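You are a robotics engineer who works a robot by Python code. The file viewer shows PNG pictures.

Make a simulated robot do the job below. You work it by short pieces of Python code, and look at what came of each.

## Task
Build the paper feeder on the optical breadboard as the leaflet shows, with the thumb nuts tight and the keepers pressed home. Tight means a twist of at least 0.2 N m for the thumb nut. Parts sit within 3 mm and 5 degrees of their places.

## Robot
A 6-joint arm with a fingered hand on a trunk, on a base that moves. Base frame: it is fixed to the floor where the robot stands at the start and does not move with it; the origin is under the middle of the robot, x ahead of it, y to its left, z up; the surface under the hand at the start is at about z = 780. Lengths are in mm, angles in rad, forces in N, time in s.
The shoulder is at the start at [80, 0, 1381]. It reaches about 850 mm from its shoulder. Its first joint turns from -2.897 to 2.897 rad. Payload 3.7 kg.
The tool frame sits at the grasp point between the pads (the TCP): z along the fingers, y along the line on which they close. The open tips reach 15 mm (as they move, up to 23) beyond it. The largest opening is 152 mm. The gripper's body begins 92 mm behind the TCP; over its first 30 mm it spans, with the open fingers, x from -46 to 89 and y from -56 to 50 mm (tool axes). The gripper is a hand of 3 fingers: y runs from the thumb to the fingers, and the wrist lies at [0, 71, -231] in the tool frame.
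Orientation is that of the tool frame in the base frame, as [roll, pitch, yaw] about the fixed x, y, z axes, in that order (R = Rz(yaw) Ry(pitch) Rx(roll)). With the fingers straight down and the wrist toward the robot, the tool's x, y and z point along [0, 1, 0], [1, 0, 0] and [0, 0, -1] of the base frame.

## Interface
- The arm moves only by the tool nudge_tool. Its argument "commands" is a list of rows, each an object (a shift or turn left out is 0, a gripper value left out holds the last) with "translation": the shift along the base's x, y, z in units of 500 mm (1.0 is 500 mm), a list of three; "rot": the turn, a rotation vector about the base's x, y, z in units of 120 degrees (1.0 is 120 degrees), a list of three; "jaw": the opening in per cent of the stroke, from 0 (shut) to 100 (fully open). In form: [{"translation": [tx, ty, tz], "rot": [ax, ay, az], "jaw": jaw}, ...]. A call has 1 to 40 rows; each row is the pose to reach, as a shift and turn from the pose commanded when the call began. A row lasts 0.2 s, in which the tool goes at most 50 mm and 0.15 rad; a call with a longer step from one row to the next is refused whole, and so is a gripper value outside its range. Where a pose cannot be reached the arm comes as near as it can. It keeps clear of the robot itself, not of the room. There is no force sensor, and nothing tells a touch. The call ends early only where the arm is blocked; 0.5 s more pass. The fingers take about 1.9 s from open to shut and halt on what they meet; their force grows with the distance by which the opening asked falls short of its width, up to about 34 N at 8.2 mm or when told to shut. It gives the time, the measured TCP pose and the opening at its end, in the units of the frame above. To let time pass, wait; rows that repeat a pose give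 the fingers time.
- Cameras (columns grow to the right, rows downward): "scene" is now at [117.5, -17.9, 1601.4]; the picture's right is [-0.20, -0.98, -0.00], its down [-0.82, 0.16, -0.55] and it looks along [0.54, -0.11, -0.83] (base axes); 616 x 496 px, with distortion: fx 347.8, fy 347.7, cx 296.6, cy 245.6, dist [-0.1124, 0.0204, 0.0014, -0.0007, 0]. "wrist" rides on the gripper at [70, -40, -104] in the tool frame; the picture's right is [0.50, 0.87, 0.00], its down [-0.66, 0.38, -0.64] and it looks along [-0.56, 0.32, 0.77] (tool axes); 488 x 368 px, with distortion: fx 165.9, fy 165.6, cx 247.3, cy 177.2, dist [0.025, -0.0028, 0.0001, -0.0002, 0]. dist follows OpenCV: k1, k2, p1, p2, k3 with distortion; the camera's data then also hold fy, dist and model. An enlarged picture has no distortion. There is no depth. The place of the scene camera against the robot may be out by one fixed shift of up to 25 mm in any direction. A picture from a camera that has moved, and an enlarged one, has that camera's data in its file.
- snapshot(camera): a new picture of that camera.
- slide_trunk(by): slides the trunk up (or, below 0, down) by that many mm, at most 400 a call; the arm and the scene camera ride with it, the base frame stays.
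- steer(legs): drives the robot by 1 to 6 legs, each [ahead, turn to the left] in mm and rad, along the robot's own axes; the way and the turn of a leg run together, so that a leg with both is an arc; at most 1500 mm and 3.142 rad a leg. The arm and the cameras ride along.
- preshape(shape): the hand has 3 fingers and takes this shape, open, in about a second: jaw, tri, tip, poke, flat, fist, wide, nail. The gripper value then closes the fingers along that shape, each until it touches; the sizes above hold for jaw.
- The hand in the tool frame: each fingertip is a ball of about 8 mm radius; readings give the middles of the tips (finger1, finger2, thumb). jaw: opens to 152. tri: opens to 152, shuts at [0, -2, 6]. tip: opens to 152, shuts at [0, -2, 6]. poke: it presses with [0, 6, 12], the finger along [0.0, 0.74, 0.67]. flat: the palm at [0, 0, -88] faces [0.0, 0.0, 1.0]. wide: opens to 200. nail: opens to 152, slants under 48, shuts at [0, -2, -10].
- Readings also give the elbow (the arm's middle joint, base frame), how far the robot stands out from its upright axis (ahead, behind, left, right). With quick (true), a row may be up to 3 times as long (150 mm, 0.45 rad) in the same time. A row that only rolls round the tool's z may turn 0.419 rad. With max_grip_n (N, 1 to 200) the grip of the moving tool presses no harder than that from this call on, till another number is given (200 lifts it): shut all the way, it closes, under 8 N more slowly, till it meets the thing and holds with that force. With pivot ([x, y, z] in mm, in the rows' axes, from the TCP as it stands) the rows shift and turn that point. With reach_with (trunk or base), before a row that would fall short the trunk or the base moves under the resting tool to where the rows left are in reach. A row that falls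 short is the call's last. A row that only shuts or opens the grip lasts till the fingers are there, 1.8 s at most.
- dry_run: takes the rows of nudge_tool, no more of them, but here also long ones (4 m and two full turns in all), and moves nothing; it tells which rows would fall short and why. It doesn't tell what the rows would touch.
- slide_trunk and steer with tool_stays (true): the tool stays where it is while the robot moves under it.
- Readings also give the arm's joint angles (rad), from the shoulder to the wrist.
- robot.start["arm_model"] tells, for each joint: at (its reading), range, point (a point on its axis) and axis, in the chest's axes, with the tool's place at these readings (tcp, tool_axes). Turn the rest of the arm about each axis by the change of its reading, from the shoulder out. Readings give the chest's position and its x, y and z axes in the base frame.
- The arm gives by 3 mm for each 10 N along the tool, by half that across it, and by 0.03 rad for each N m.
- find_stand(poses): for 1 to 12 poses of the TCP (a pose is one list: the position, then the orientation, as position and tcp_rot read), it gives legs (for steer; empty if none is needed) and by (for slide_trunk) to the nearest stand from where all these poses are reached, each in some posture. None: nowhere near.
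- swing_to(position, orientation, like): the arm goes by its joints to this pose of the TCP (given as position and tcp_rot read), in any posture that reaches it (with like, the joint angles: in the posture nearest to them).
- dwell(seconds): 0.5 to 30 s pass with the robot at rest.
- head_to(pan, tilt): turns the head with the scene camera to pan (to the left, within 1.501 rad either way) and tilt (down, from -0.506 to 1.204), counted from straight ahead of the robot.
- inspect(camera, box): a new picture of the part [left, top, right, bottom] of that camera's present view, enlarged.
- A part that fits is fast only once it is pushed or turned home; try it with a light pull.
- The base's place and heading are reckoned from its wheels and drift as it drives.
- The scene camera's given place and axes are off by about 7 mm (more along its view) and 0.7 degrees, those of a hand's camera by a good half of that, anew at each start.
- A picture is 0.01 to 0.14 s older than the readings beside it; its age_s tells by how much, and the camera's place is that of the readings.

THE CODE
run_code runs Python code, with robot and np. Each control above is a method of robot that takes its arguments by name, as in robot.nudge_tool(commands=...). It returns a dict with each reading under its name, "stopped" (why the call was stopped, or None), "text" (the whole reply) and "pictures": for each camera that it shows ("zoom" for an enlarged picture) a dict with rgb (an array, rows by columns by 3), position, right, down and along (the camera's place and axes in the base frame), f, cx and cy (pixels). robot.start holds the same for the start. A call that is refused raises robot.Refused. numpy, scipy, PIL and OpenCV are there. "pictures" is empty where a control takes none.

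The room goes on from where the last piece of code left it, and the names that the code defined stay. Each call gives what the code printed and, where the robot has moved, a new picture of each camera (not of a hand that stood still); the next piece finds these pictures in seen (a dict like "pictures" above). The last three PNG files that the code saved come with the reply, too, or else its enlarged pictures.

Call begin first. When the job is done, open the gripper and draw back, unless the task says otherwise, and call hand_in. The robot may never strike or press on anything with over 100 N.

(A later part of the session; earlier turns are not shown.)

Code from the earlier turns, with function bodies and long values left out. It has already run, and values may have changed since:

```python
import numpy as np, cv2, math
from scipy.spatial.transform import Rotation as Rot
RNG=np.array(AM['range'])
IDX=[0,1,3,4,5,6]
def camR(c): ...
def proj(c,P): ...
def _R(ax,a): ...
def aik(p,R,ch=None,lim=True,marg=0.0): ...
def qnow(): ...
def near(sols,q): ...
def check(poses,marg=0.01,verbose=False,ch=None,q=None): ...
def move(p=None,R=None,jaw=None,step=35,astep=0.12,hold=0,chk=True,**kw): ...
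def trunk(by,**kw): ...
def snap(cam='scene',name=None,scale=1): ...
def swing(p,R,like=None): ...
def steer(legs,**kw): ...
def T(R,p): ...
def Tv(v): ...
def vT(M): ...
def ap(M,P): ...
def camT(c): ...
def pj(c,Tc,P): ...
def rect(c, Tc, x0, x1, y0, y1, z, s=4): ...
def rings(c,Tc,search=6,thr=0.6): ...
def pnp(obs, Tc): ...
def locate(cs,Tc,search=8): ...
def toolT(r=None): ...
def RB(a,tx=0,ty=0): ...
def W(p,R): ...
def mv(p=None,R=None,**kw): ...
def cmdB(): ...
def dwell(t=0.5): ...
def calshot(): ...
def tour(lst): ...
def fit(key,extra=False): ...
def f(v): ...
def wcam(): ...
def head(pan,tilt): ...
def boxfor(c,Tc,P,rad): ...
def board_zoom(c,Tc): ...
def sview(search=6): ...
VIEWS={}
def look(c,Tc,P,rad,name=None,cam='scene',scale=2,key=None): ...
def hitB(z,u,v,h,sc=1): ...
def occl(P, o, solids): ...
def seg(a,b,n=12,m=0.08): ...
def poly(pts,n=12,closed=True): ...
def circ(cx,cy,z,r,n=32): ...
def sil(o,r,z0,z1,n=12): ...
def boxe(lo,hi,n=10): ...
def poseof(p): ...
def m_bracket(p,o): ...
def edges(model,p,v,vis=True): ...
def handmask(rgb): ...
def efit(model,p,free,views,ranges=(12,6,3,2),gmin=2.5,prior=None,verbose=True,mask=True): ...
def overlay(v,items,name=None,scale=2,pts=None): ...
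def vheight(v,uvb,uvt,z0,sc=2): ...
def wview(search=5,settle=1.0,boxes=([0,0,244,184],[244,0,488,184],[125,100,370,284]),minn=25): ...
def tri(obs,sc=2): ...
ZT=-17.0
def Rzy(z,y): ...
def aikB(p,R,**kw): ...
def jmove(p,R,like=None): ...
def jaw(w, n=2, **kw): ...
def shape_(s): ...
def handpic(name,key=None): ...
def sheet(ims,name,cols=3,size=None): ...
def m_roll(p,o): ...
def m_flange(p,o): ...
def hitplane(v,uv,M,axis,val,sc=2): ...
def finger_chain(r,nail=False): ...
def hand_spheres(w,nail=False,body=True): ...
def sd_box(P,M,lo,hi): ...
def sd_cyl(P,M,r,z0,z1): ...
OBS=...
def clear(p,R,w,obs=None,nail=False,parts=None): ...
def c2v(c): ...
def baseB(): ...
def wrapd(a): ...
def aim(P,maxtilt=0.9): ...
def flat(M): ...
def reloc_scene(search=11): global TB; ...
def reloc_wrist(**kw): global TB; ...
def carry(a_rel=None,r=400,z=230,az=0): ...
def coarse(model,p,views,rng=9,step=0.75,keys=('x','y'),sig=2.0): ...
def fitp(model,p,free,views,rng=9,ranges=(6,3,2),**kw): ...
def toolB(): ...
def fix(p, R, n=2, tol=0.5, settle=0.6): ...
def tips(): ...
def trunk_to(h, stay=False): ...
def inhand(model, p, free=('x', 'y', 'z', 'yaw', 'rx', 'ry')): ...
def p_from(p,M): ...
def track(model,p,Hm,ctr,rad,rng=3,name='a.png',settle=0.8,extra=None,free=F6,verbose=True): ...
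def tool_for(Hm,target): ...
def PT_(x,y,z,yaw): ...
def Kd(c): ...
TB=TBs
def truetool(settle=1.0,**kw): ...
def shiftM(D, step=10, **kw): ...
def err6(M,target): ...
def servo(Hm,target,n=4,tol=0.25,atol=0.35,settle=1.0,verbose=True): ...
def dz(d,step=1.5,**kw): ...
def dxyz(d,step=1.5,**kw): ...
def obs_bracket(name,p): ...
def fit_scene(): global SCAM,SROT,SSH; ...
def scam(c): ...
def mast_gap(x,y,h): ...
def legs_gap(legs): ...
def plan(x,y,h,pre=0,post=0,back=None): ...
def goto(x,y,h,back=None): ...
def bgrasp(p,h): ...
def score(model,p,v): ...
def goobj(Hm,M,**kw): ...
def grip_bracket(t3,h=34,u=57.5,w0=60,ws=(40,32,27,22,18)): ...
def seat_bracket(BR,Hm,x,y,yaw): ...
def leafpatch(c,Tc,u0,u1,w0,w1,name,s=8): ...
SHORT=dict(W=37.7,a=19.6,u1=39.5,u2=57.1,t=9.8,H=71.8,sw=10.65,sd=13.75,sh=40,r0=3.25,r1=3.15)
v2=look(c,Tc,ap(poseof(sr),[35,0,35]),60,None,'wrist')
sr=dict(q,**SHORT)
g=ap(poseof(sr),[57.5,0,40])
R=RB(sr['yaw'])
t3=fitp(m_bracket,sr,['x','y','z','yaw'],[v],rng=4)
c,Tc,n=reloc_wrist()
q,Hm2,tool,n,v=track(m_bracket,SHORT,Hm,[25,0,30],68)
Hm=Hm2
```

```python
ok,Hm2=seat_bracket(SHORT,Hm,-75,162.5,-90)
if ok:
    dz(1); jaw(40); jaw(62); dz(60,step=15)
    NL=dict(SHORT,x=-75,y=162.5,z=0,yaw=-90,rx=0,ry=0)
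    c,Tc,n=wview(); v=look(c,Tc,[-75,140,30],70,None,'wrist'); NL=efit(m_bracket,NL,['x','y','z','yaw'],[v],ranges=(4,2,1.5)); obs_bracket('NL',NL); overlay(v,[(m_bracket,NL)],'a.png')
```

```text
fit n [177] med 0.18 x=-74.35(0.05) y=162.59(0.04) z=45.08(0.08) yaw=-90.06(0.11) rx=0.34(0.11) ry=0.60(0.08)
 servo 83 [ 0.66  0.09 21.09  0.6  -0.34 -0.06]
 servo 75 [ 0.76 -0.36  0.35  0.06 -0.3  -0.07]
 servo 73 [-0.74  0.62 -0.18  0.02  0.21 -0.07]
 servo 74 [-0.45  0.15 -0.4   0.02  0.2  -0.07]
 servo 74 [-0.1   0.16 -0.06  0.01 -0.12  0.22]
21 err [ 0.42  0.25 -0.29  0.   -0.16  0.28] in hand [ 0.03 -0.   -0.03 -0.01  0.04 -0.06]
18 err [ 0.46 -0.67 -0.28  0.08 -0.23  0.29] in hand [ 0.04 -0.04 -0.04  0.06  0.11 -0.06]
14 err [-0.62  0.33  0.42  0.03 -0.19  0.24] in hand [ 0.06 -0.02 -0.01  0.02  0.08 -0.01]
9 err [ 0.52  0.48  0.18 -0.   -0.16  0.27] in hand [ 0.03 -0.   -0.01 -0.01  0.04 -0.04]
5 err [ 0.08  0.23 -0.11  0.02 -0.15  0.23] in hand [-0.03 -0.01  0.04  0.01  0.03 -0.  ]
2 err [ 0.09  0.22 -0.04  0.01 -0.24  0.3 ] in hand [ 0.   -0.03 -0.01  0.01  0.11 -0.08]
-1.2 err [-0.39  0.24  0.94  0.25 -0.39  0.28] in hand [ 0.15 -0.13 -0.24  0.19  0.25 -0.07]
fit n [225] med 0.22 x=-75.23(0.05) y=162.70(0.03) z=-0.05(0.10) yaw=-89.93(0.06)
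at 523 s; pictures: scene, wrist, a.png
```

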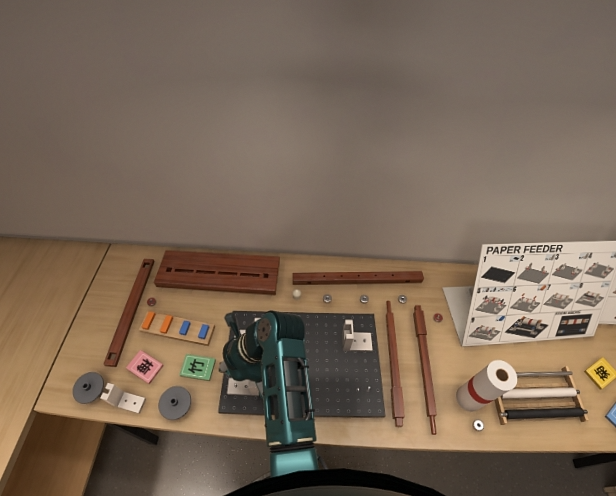

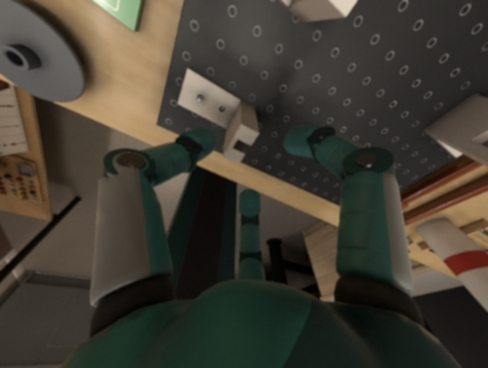

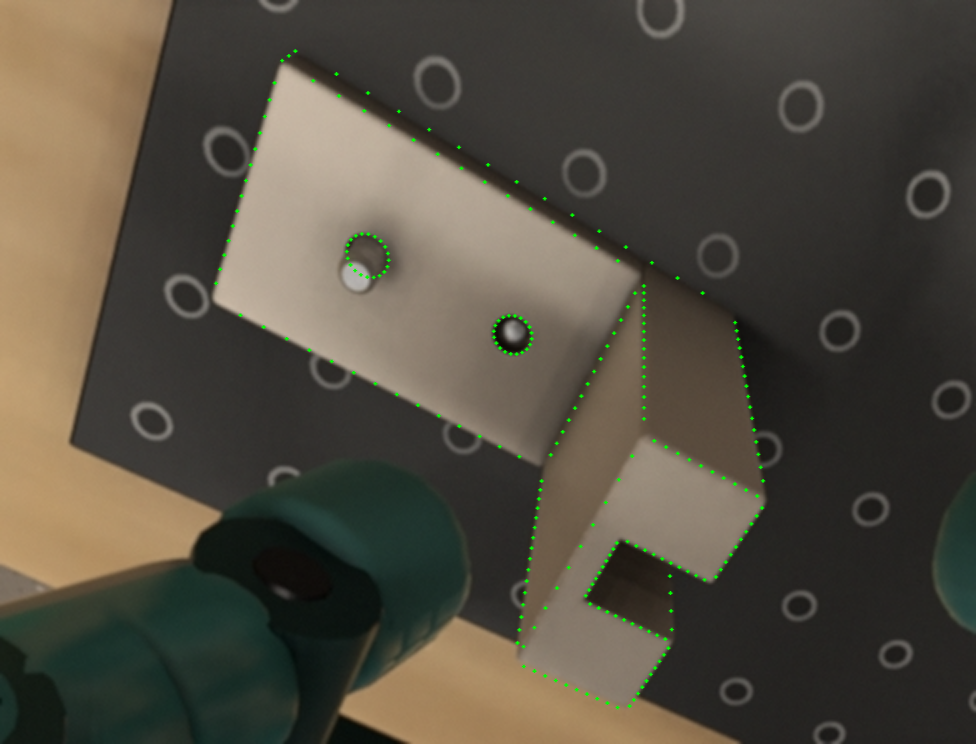

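```python
def chest_at(x,y,h,tz):
    M=TB@PT_(x,y,tz,h); return M[:3,3],M[:3,:3]
def margin(p,R,ch,fam=None):
    best=-1
    for q in aik(*W(p,R),ch):
        if q[3]<0.3 or q[5]>0: continue
        if fam is not None and np.sign(-q[6])!=fam: continue
        m=min(np.min(np.minimum(q-RNG[:,0],RNG[:,1]-q)[IDX]),(q[3]-0.3)*0.7); best=max(best,m)
    return best
def stand_search(poses,xs,ys,hs=(0,),tzs=(678,),fam=None,top=5):
    out=[]
    for x in xs:
        for y in ys:
            for h in hs:
                for tz in tzs:
                    ch=chest_at(x,y,h,tz); m=9
                    for p,R in poses:
                        m=min(m,margin(p,R,ch,fam))
                        if m<0: break
                    out.append((round(m,3),x,y,h,tz))
    out.sort(reverse=True); print(out[:top]); return out
sl=dict(SHORT,x=-126.4,y=413.0,z=ZT,yaw=79.4,rx=0,ry=0)
sl=fitp(m_bracket,sl,['x','y','yaw'],[VIEWS['s2_short']],rng=4)
g=ap(poseof(sl),[57.5,0,40]); R=RB(sl['yaw'])
_=stand_search([(g,R),(g+[0,0,55],R)],range(-640,-400,30),(260,290,320),(0,25,50),(678,650),fam=1)
```

```text
fit n [263] med 0.23 x=-126.79(0.05) y=412.50(0.05) yaw=79.33(0.07)
[(np.float64(0.15), -550, 320, 50, 678), (np.float64(0.144), -550, 320, 25, 678), (np.float64(0.137), -520, 320, 50, 678), (np.float64(0.126), -580, 320, 50, 650), (np.float64(0.125), -550, 320, 0, 678)]
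at 523 s; pictures: none, as the robot has not moved
```

```python
dz(60,step=30); mv(*carry(-130,420,240)); r=swing(*W(*carry(130,420,240))); mv(*carry(130,400,240,az=-50))
goto(-540,305,35,back=False); print(baseB())
mv(*carry(130,400,240,az=-10))
reloc_scene()
print(aikB(g,R),aikB(g+[0,0,52],R))
```

```text
legs [[-40.0, 0.0], [0.0, 1.73], [307.72, 0.0], [0.0, -1.1]] gap 102
[-549.503  301.709   35.792]
reloc scene 134 0.008 [-8.809 -3.36  -0.033  0.    -0.    -0.004]
base [-541.849  303.138   36.007]
[array([ 0.162,  0.497,  0.   ,  0.66 , -0.537, -1.62 , -0.816])] [array([ 0.162,  0.395,  0.   ,  1.052, -0.564, -1.867, -0.969])]
at 548 s; pictures: scene, wrist, loc.png
```

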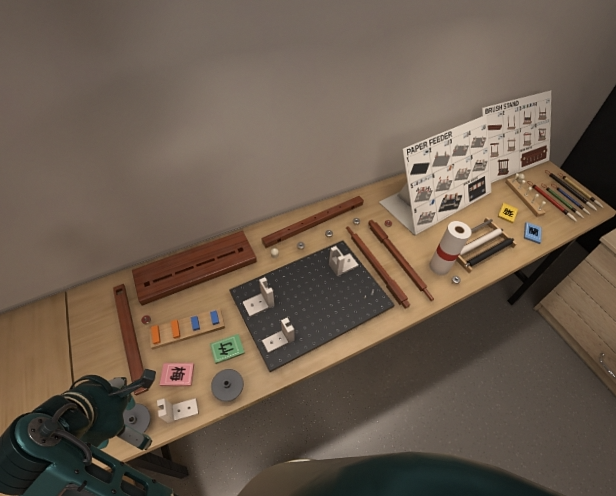

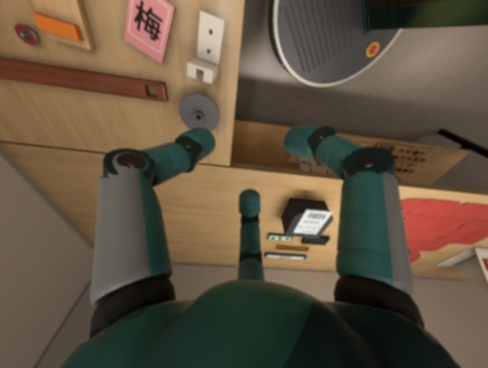

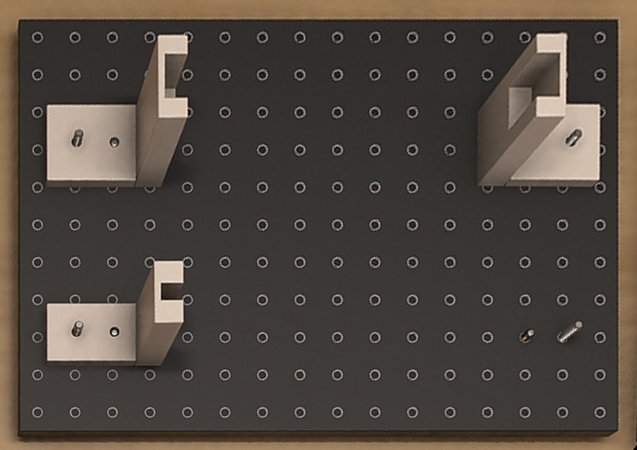

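```python
mv(g+[0,0,100],RB(110)); mv(g+[0,0,52],R); fix(g+[0,0,52],R)
c,Tc,n=wview(settle=0.5); v=look(c,Tc,ap(poseof(sl),[25,0,35]),70,None,'wrist')
t3=fitp(m_bracket,sl,['x','y','z','yaw'],[v],rng=6)
look(c,Tc,[-99,544,0],55,'b.png','wrist',key='w5_fl1')
mv(ap(poseof(t3),[57.5,0,60]),RB(t3['yaw']),step=12)
Hm=grip_bracket(t3)
q,Hm,tool,n,v=track(m_bracket,SHORT,Hm,[25,0,30],68,rng=5); print(vT(Hm))
dz(12,step=4)
q,Hm,tool,n,v=track(m_bracket,SHORT,Hm,[25,0,30],68,rng=5); print(vT(Hm),tips())
```

```text
fit n [244] med 0.39 x=-123.68(0.07) y=412.44(0.03) z=-19.04(0.11) yaw=79.29(0.08)
 servo 0 [-0.27  0.14 -0.27  0.18  0.14  0.1 ]
40 w 39.0 r [29.4 28.6 29.1] z [7.4 5.9 6.8]
32 w 28.7 r [20.8 21.6 22.1] z [6.  4.9 5.8]
27 w 27.1 r [19.2 21.1 22.1] z [6.  6.2 5.8]
22 w 25.7 r [10.2 11.  23.6] z [1.9 2.5 5.6]
18 w 27.0 r [ 9.4  9.7 24.1] z [0.6 2.4 4.9]
fit n [183] med 0.26 x=-123.75(0.07) y=411.90(0.05) z=-17.84(0.11) yaw=79.42(0.10) rx=0.55(0.11) ry=-0.23(0.09)
[ -0.496 -58.235  38.216  -2.22   -2.217   0.008]
fit n [185] med 0.24 x=-124.19(0.06) y=410.99(0.05) z=-5.71(0.10) yaw=79.47(0.10) rx=0.74(0.11) ry=0.34(0.09)
[ -0.319 -58.541  37.588  -2.214  -2.209   0.   ] w 28.0 r [ 9.   9.7 24.1] z [0.9 2.4 4.9]
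at 569 s; pictures: scene, wrist, b.png, a.png
```

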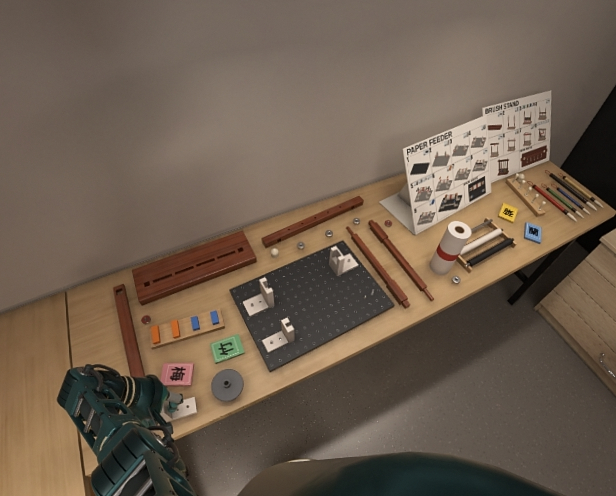

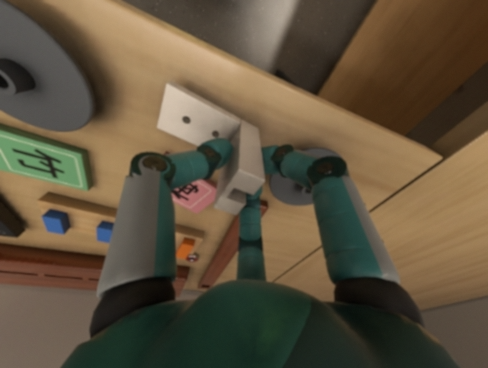

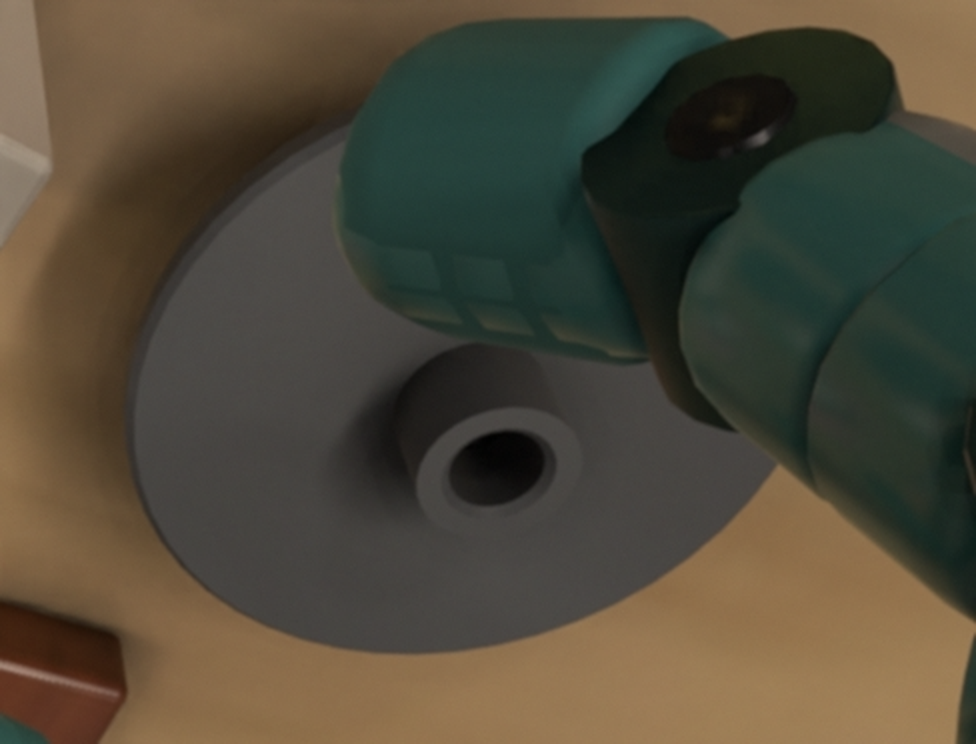

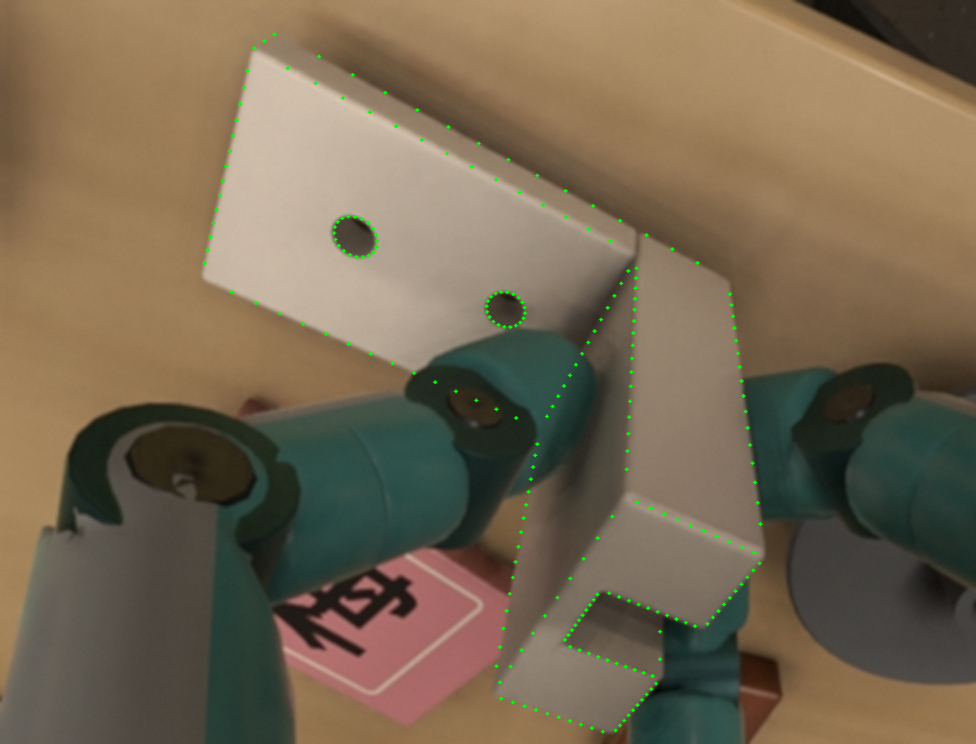

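```python
dz(40,step=15); p,Rc=cmdB(); mv(p+[-20,0,60],RB(120),step=25); mv(*carry(130,400,240),step=25)
goto(-450,-30,0,back=False); print(baseB())
mv(*carry(130,380,240,az=-50),step=25)
reloc_scene()
print(clear(*tool_for(Hm,PT_(-75,-162.5,0,90)),62))
goobj(Hm,PT_(-90,-162.5,110,90),step=25); goobj(Hm,PT_(-75,-162.5,45,90),step=20)
c,Tc,n=reloc_wrist()
q,Hm2,tool,n,v=track(m_bracket,SHORT,Hm,[25,0,30],68); print(err6(Hm2,Hm)); Hm=Hm2
ok,Hm2=seat_bracket(SHORT,Hm,-75,-162.5,90)
```

```text
legs [[0.0, -1.93], [345.47, 0.0], [0.0, 1.3]] gap 135
[-450.4    -19.328    2.297]
reloc scene 134 0.006 [-4.051  3.78  -0.371 -0.     0.     0.006]
base [-446.444  -20.782    1.973]
{'leaf': (302.2, 2), 'roll': (211.4, 2), 'table': (40.3, 2), 'board': (23.3, 2), 'wall': (359.4, 1), 'FR_up': (45.8, 1), 'FR_ft': (72.2, 1), 'FL_up': (173.1, 1), 'FL_ft': (204.0, 1), 'NL_up': (171.8, 0), 'NL_ft': (199.7, 0)}
reloc wrist 80 [ 0.458 -0.802  0.24 ] 0.0019
fit n [172] med 0.22 x=-72.85(0.07) y=-161.18(0.04) z=47.78(0.11) yaw=90.43(0.09) rx=-0.30(0.14) ry=0.93(0.10)
[-1.105 -0.596 -1.081  0.84  -0.195 -0.352]
fit n [180] med 0.28 x=-72.93(0.06) y=-161.15(0.04) z=47.99(0.09) yaw=90.38(0.10) rx=-0.82(0.14) ry=0.73(0.10)
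 servo 80 [ 2.07  1.35 23.99 -0.73 -0.82  0.38]
 servo 79 [-1.42 -0.51 -0.73  0.12  0.06 -0.08]
 servo 80 [-0.33 -0.51 -0.02  0.13  0.06 -0.08]
 servo 78 [ 0.65  0.53 -0.25  0.13  0.06 -0.08]
 servo 77 [ 0.07 -0.71  0.62 -0.35  0.05 -0.08]
21 err [ 1.12 -0.77 -0.02 -0.32 -0.1  -0.07] in hand [ 0.02 -0.01 -0.12 -0.03 -0.15 -0.02]
18 err [ 0.02 -0.74  2.18 -1.08 -0.03  0.02] in hand [ 0.03 -0.32 -0.81  0.61 -0.07 -0.1 ]
catch
at 609 s; pictures: scene, wrist, loc.png, a.png
```

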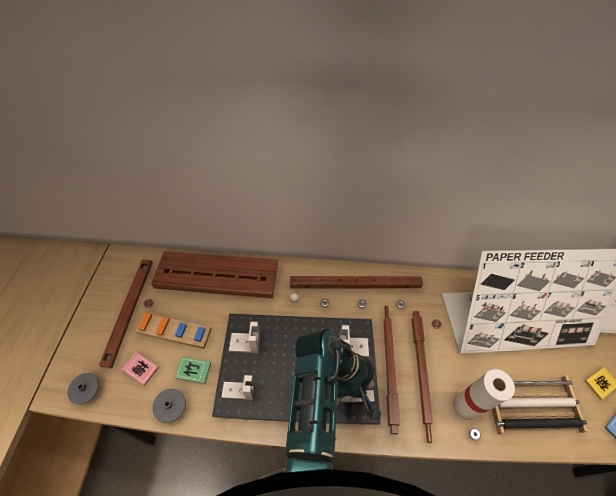

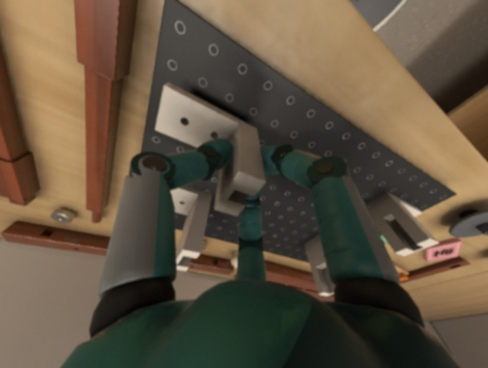

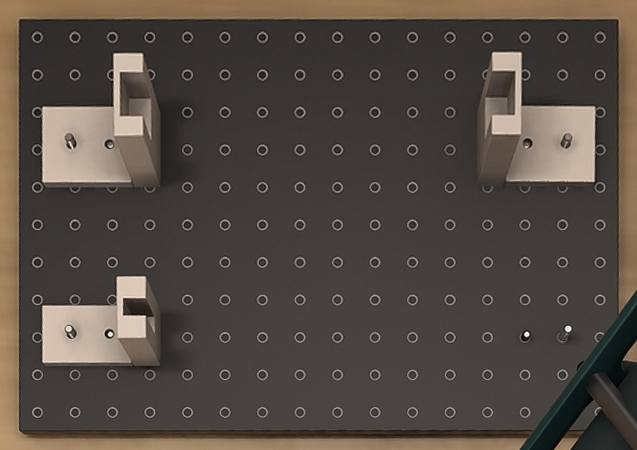

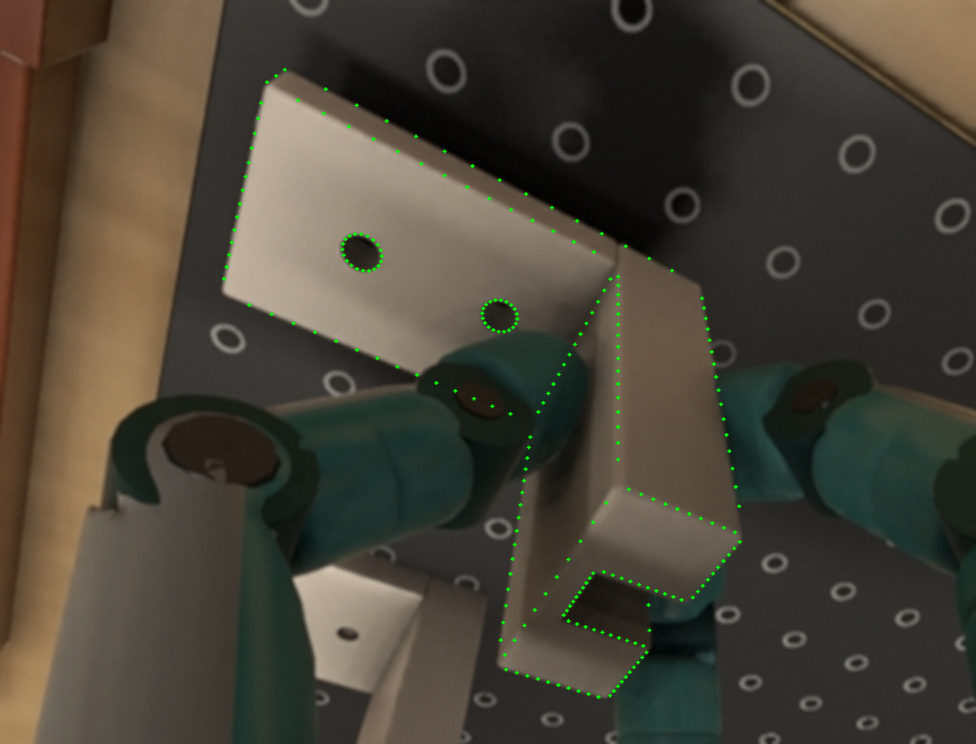

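```python
dxyz([0,1.0,0])
q,Hm2,tool,n,v=track(m_bracket,SHORT,Hm2,[25,0,30],75,settle=0.5); print(err6(Hm2,Hm))
```

```text
fit n [181] med 0.26 x=-75.07(0.05) y=-163.01(0.04) z=19.31(0.08) yaw=89.93(0.10) rx=-0.11(0.08) ry=0.50(0.09)
[ 0.11  -0.058 -0.532 -0.055 -0.686  0.011]
at 610 s; pictures: scene, wrist, a.png
```

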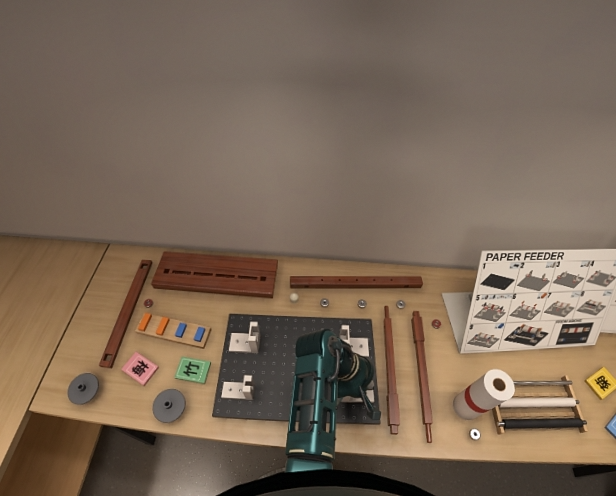

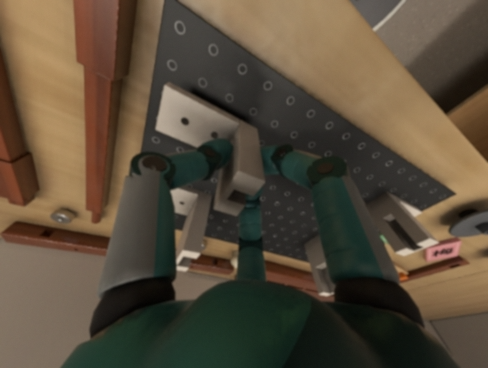

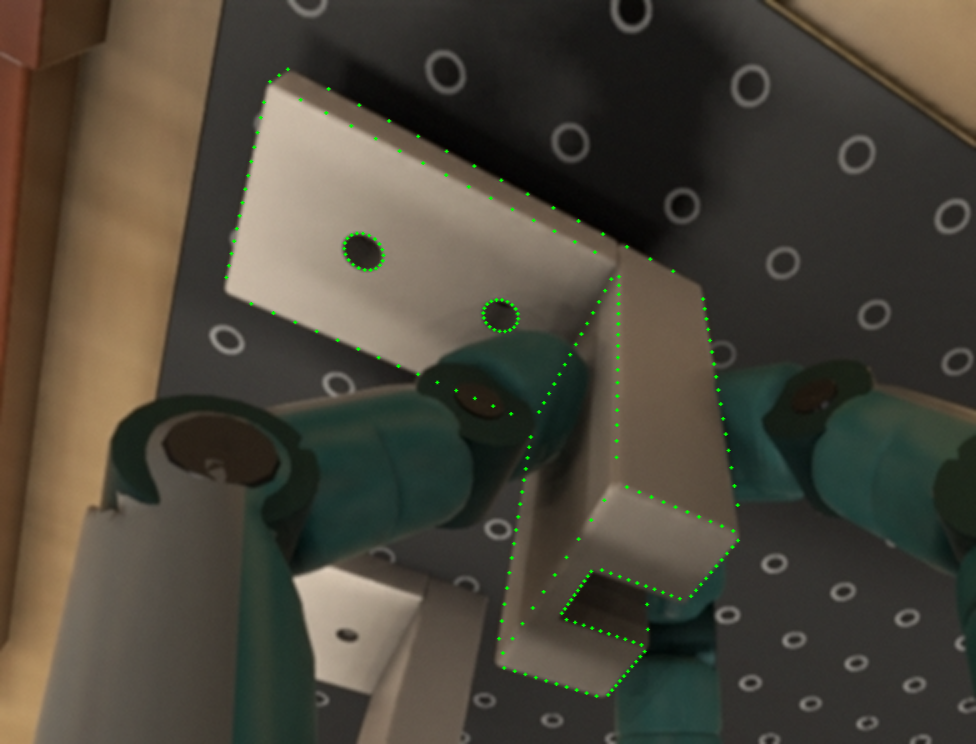

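```python
Hm=Hm2; zc=18.5
dxyz([0,0.3,0])
for zt in (16.5,13,9,5,2,-1.2):
    dz(zt-zc); zc=zt
    q,Hm2,tool,n,v=track(m_bracket,SHORT,Hm,[25,0,30],75,settle=0.5,verbose=False)
    e=err6(poseof(q),PT_(-75,-162.5,zt,90)); eh=err6(Hm2,Hm); print(zt,'err',np.round(e,2),'in hand',np.round(eh,2))
    if np.abs(eh[3:]).max()>1.5 or (e[2]>1.8 and zt>0): print('catch'); break
    if np.abs(e[:2]).max()>0.3 and zt>3: dxyz([-0.5*e[0],-0.5*e[1],0])
```

```text
16.5 err [-0.47 -0.46  0.95 -0.45 -0.24  0.02] in hand [-0.1   0.02 -0.06 -0.06 -0.11 -0.06]
13 err [-0.44  0.53  0.2  -0.43 -0.11 -0.04] in hand [ 0.    0.03 -0.04 -0.08  0.01 -0.02]
9 err [ 0.69  0.46  0.59 -0.51 -0.06 -0.05] in hand [-0.03 -0.01  0.04  0.02  0.05 -0.  ]
5 err [-0.08  0.35  0.7  -0.76 -0.33  0.11] in hand [-0.31 -0.11 -0.13  0.21 -0.16 -0.12]
2 err [ 0.02  0.34  0.36 -0.56 -0.12 -0.1 ] in hand [-0.03 -0.01  0.01  0.05 -0.01  0.05]
-1.2 err [ 0.48  0.3   1.23 -0.3  -0.46 -0.15] in hand [-0.15  0.13  0.14 -0.27 -0.24  0.07]
at 623 s; pictures: scene, wrist, a.png
```

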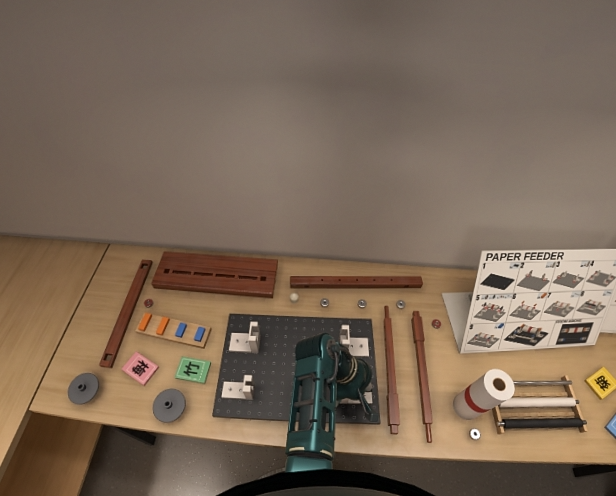

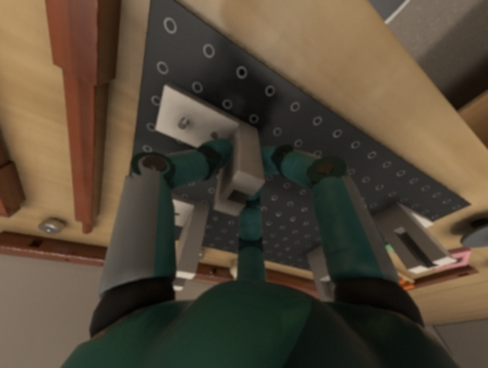

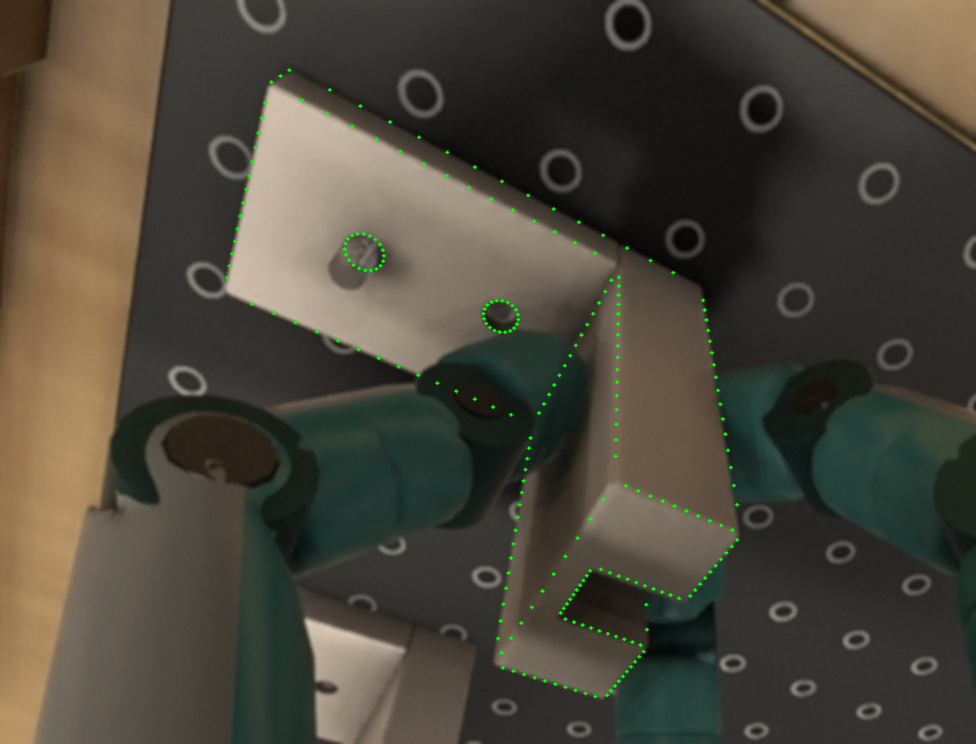

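```python
dz(1); jaw(40); jaw(62); dz(60,step=15)
NR=dict(SHORT,x=-75,y=-162.5,z=0,yaw=90,rx=0,ry=0)
c,Tc,n=wview(); v=look(c,Tc,[-75,-140,30],70,None,'wrist'); NR=efit(m_bracket,NR,['x','y','z','yaw'],[v],ranges=(4,2,1.5)); obs_bracket('NR',NR)
dz(30,step=15); mv([-110,0,130],RB(110)); mv([-110,0,45],RB(100),step=20)
c,Tc,n=wview(); print(n)
look(c,Tc,[182,-62,-10],28,'a.png','wrist',key='w6_nut1')
look(c,Tc,[-121,309,0],55,'b.png','wrist',key='w6_fl2')
aim([180,-170,0]); c,Tc,n=sview(); print(n)
look(c,Tc,[184,-120,-10],85,'c.png',key='s6_nuts');
```

```text
fit n [231] med 0.25 x=-75.16(0.05) y=-162.65(0.02) z=-0.21(0.09) yaw=90.04(0.07)
98
90
at 634 s; pictures: scene, wrist, a.png, b.png, c.png
```

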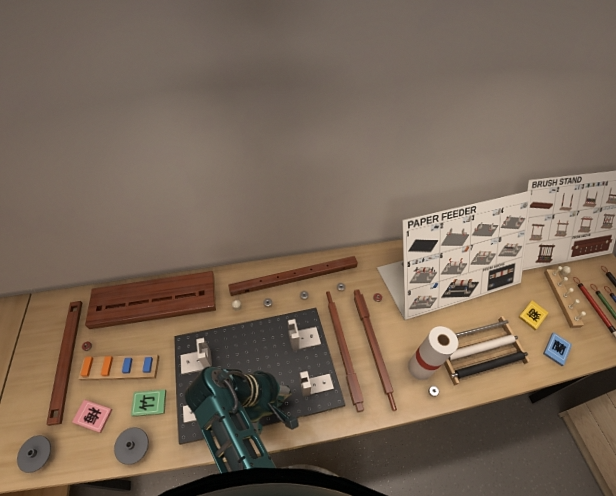

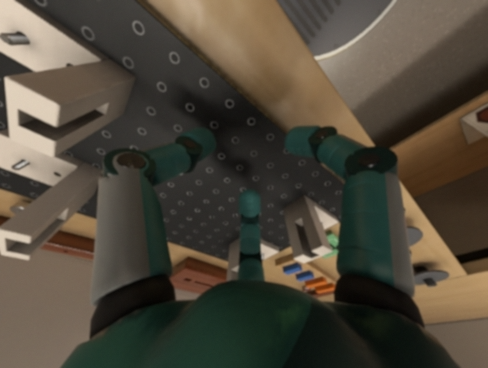

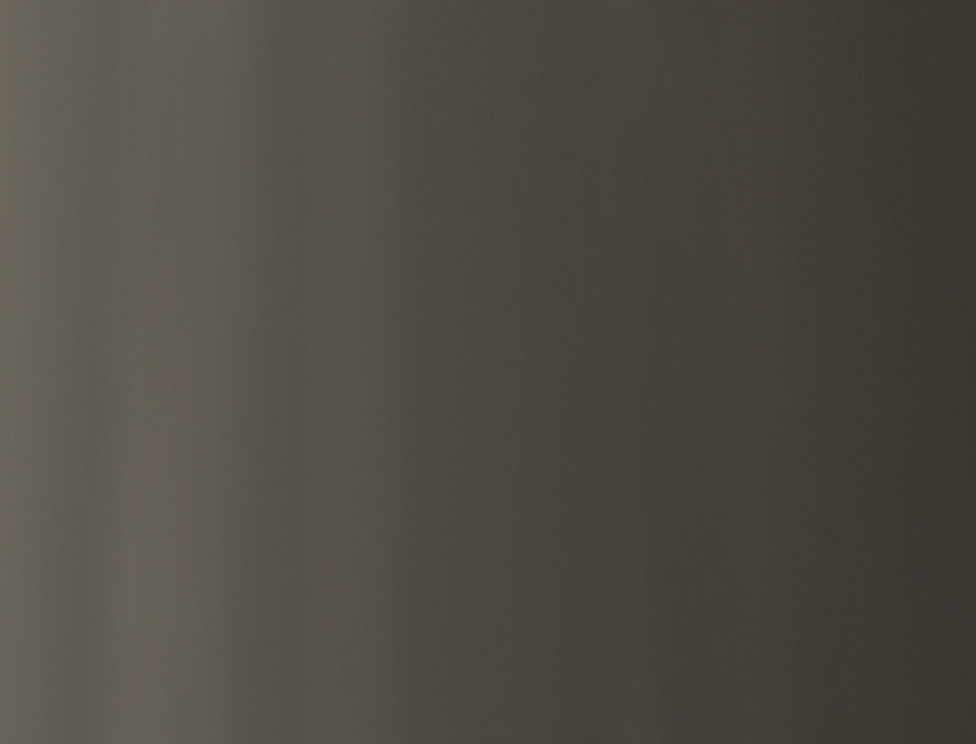

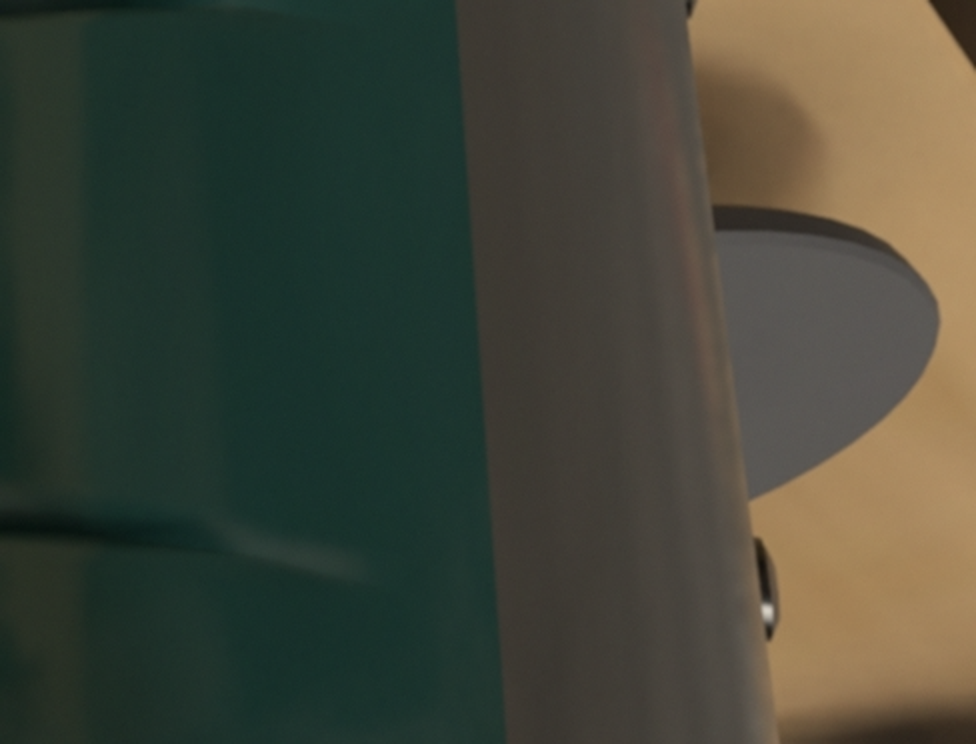

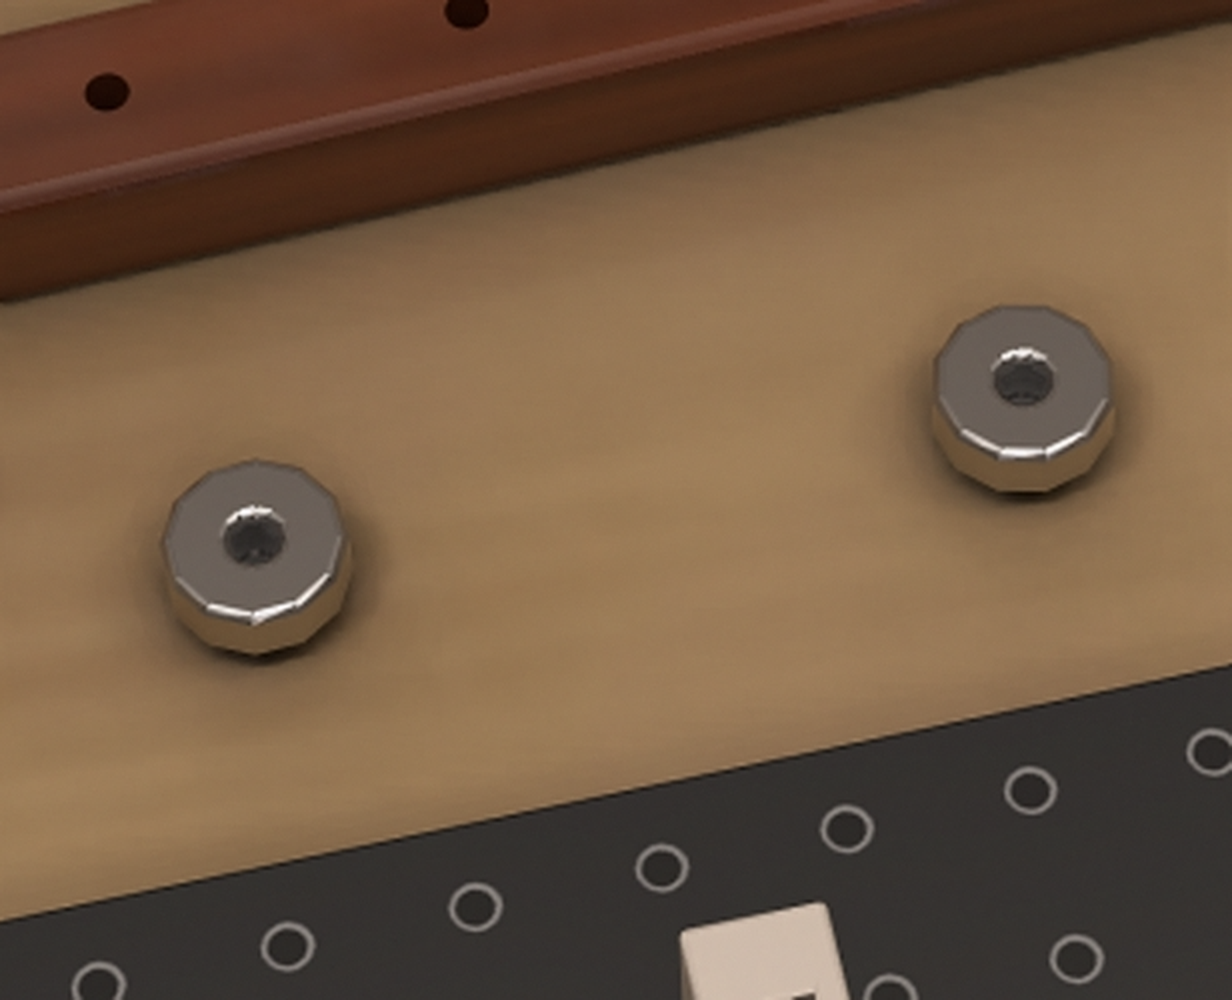

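```python
def m_nut(p,o):
    a=np.arange(12)*np.pi/6; R=p['R']; H=p['H']; b=p['bv']
    top=[((R-b)*np.cos(t),(R-b)*np.sin(t),H) for t in a]; sh=[(R*np.cos(t),R*np.sin(t),H-b) for t in a]; bot=[(R*np.cos(t),R*np.sin(t),p['hc']) for t in a]
    E=poly(sh,4)+poly(bot,4)+poly(top,3)+[circ(0,0,H,p['rh'],16)]
    return E,[('c',R*0.965,p['hc'],H-b),('c',(R-b)*0.96,p['hc'],H)]
a,b=VIEWS['s6_nuts'],VIEWS['w1_nut1']
P,e=tri([(a,(255,537)),(b,(399,367))]); print(P,e)
vtx=hitB(a,257,624,P[2]-0.6,2); print(np.linalg.norm(vtx-P))
n1=dict(x=P[0],y=P[1],z=ZT,yaw=np.degrees(np.arctan2(*(vtx-P)[[1,0]])),R=12.4,H=P[2]-ZT,bv=0.7,hc=P[2]-ZT-9,rh=4.1,rx=0,ry=0)
n1=efit(m_nut,n1,['x','y','yaw','R','H','hc','rh'],[a,b],ranges=(8,4,2,1.5))
overlay(a,[(m_nut,n1)],'a.png'); _=overlay(b,[(m_nut,n1)],'b.png')
```

```text
[186.956 -69.057  -1.59 ] [array([-0.4,  0.7]), array([-1.2,  0.2])]
12.912638733240241
fit n [115, 106] med 0.4 x=188.22(0.10) y=-68.69(0.04) yaw=169.38(0.61) R=12.51(0.03) H=13.91(0.12) hc=3.80(0.14) rh=4.43(0.04)
at 634 s; pictures: a.png, b.png
```

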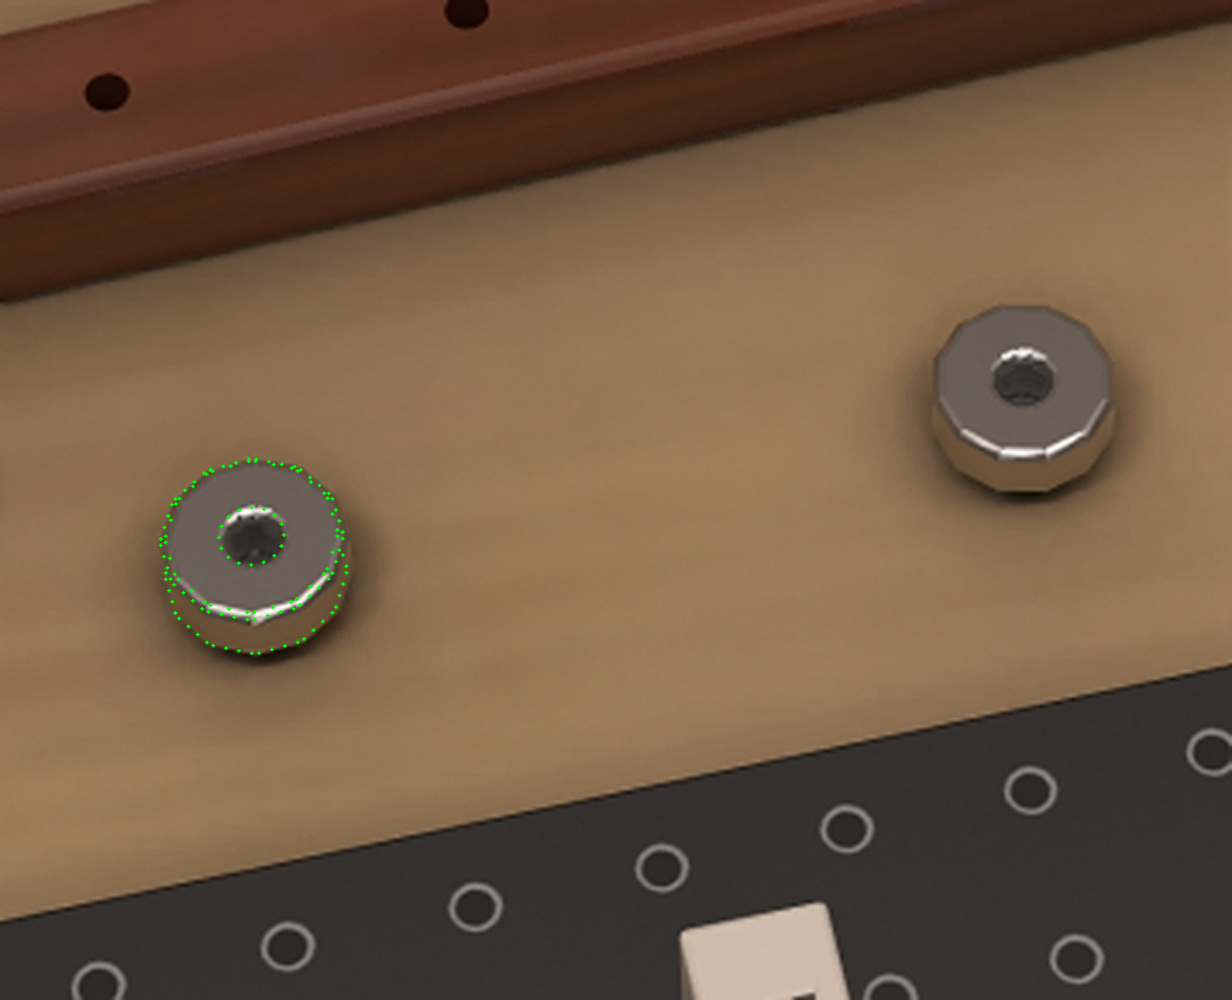

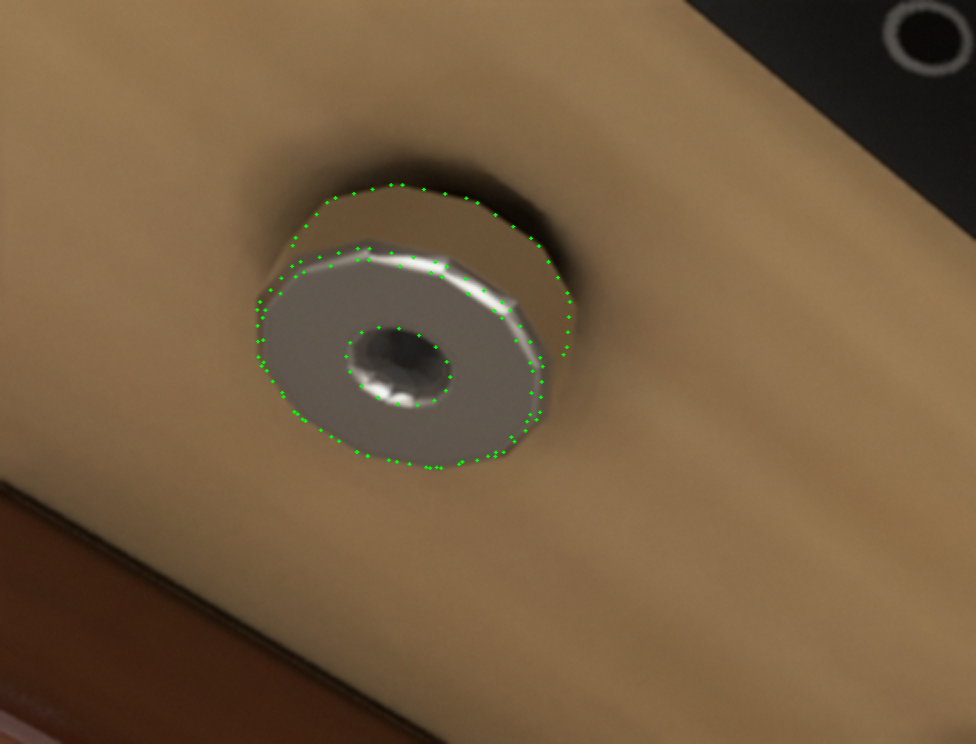

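```python
NUT=dict(R=12.9,H=14.3,bv=1.0,hc=4.0,rh=4.4)
for nm,(x,y) in (('FR',(50,-162.5)),('NR',(-75,-162.5))):
  ob={k:v for k,v in OBS.items() if k.endswith('_up')}
  for zt in (37,26.5):
    for w in (24,34):
      for tilt in (0,6):
        row=[]
        for d in range(-40,41,5):
            R=Rot.from_euler('z',d,degrees=True).as_matrix()@RB(90,tilt,0)
            p=np.array([x,y,zt-6])-R@[0,0,6]
            row.append(min(v[0] for v in clear(p,R,w,ob).values()))
        print(nm,zt,w,tilt,np.round(row).astype(int))
print(RB(90,6,0)[:,2])
```

```text
FR 37 24 0 [-17 -13 -11  -7  -3   1   5   8  11   8   4   0  -4  -8 -12 -14 -18]
FR 37 24 6 [-14 -11  -7  -4   0   4   8  12  14  11   7   3  -1  -5  -8 -12 -15]
FR 37 34 0 [-17 -13 -11  -7  -3   1   5   9  11   8   4   0  -4  -8 -11 -14 -18]
FR 37 34 6 [-15 -11  -8  -4   0   4   8  11  14  10   7   3  -1  -5  -8 -12 -15]
FR 26.5 24 0 [-17 -13 -11  -7  -3   1   5   8  11   8   4   0  -4  -8 -12 -14 -18]
FR 26.5 24 6 [-14 -11  -7  -4   0   4   8  12  14  11   7   3  -1  -5  -8 -12 -15]
FR 26.5 34 0 [-17 -13 -11  -7  -3   1   5   9  11   8   4   0  -4  -8 -11 -14 -18]
FR 26.5 34 6 [-15 -11  -8  -4   0   4   8  11  14  10   7   3  -1  -5  -8 -12 -15]
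NR 37 24 0 [-12 -10  -7  -3   1   4   8  12  15  12   8   5   1  -3  -6 -10 -12]
NR 37 24 6 [-10  -7  -3   0   4   8  11  14  17  14  11   8   4   1  -3  -7 -10]
NR 37 34 0 [-13 -10  -7  -3   1   5   8  12  15  12   8   5   1  -2  -6 -10 -13]
NR 37 34 6 [-11  -7  -4   0   4   7  11  14  17  14  11   8   4   0  -3  -7 -10]
NR 26.5 24 0 [-13 -10  -7  -3   1   4   8  12  15  12   8   5   1  -3  -6 -10 -13]
NR 26.5 24 6 [-11  -7  -3   0   4   8  11  14  17  14  11   8   4   1  -3  -7 -10]
NR 26.5 34 0 [-13 -10  -7  -3   1   5   8  12  15  12   8   5   1  -2  -6 -10 -13]
NR 26.5 34 6 [-11  -7  -4   0   4   7  11  14  17  14  11   8   4   0  -3  -7 -10]
[ 0.     0.105 -0.995]
at 634 s; pictures: none, as the robot has not moved
```

```python
v=VIEWS['s6_nuts']; print(hitB(v,1023,378,-2.7,2),'beam',hitB(v,0,300,ZT,2),hitB(v,1232,22,ZT,2),vheight(v,(300,230),(297,150),ZT))
v=VIEWS['s1_nuts']; print('nut3',hitB(v,695,360,-2.7,2),'post tips',hitB(v,575,450,-5,2),hitB(v,836,368,-2,2),hitB(v,885,350,-2,2),'beam end',hitB(v,808,126,ZT,2))
NUTS=[(188.2,-68.7),(187.2,-177.8),(190,-291.5),(-159.8,-427.6)]
ps=[([188,-69,0],RB(110)),([188,-69,70],RB(110)),([187,-178,0],RB(100)),([187,-178,70],RB(100))]+[([x,-162.5,z],RB(a)) for x in (50,-75) for z in (26,60) for a in (72,108)]
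_=stand_search(ps,range(-400,-290,20),(-180,-120,-60),(0,),(660,630,600,570),fam=1)
```

```text
[ 188.256 -177.067   -2.7  ] beam [241.44  -41.228 -17.   ] [ 247.452 -223.332  -17.   ] (array([243.251, -84.705, -17.   ]), np.float64(21.04192757317022))
nut3 [ 188.902 -290.624   -2.7  ] post tips [ 180.825 -247.72    -5.   ] [ 166.437 -324.528   -2.   ] [ 164.737 -339.815   -2.   ] beam end [ 253.002 -364.082  -17.   ]
[(np.float64(0.292), -300, -60, 0, 660), (np.float64(0.212), -340, -60, 0, 630), (np.float64(0.206), -320, -60, 0, 630), (np.float64(0.204), -300, -60, 0, 630), (np.float64(0.185), -320, -60, 0, 660)]
at 634 s; pictures: none, as the robot has not moved
```

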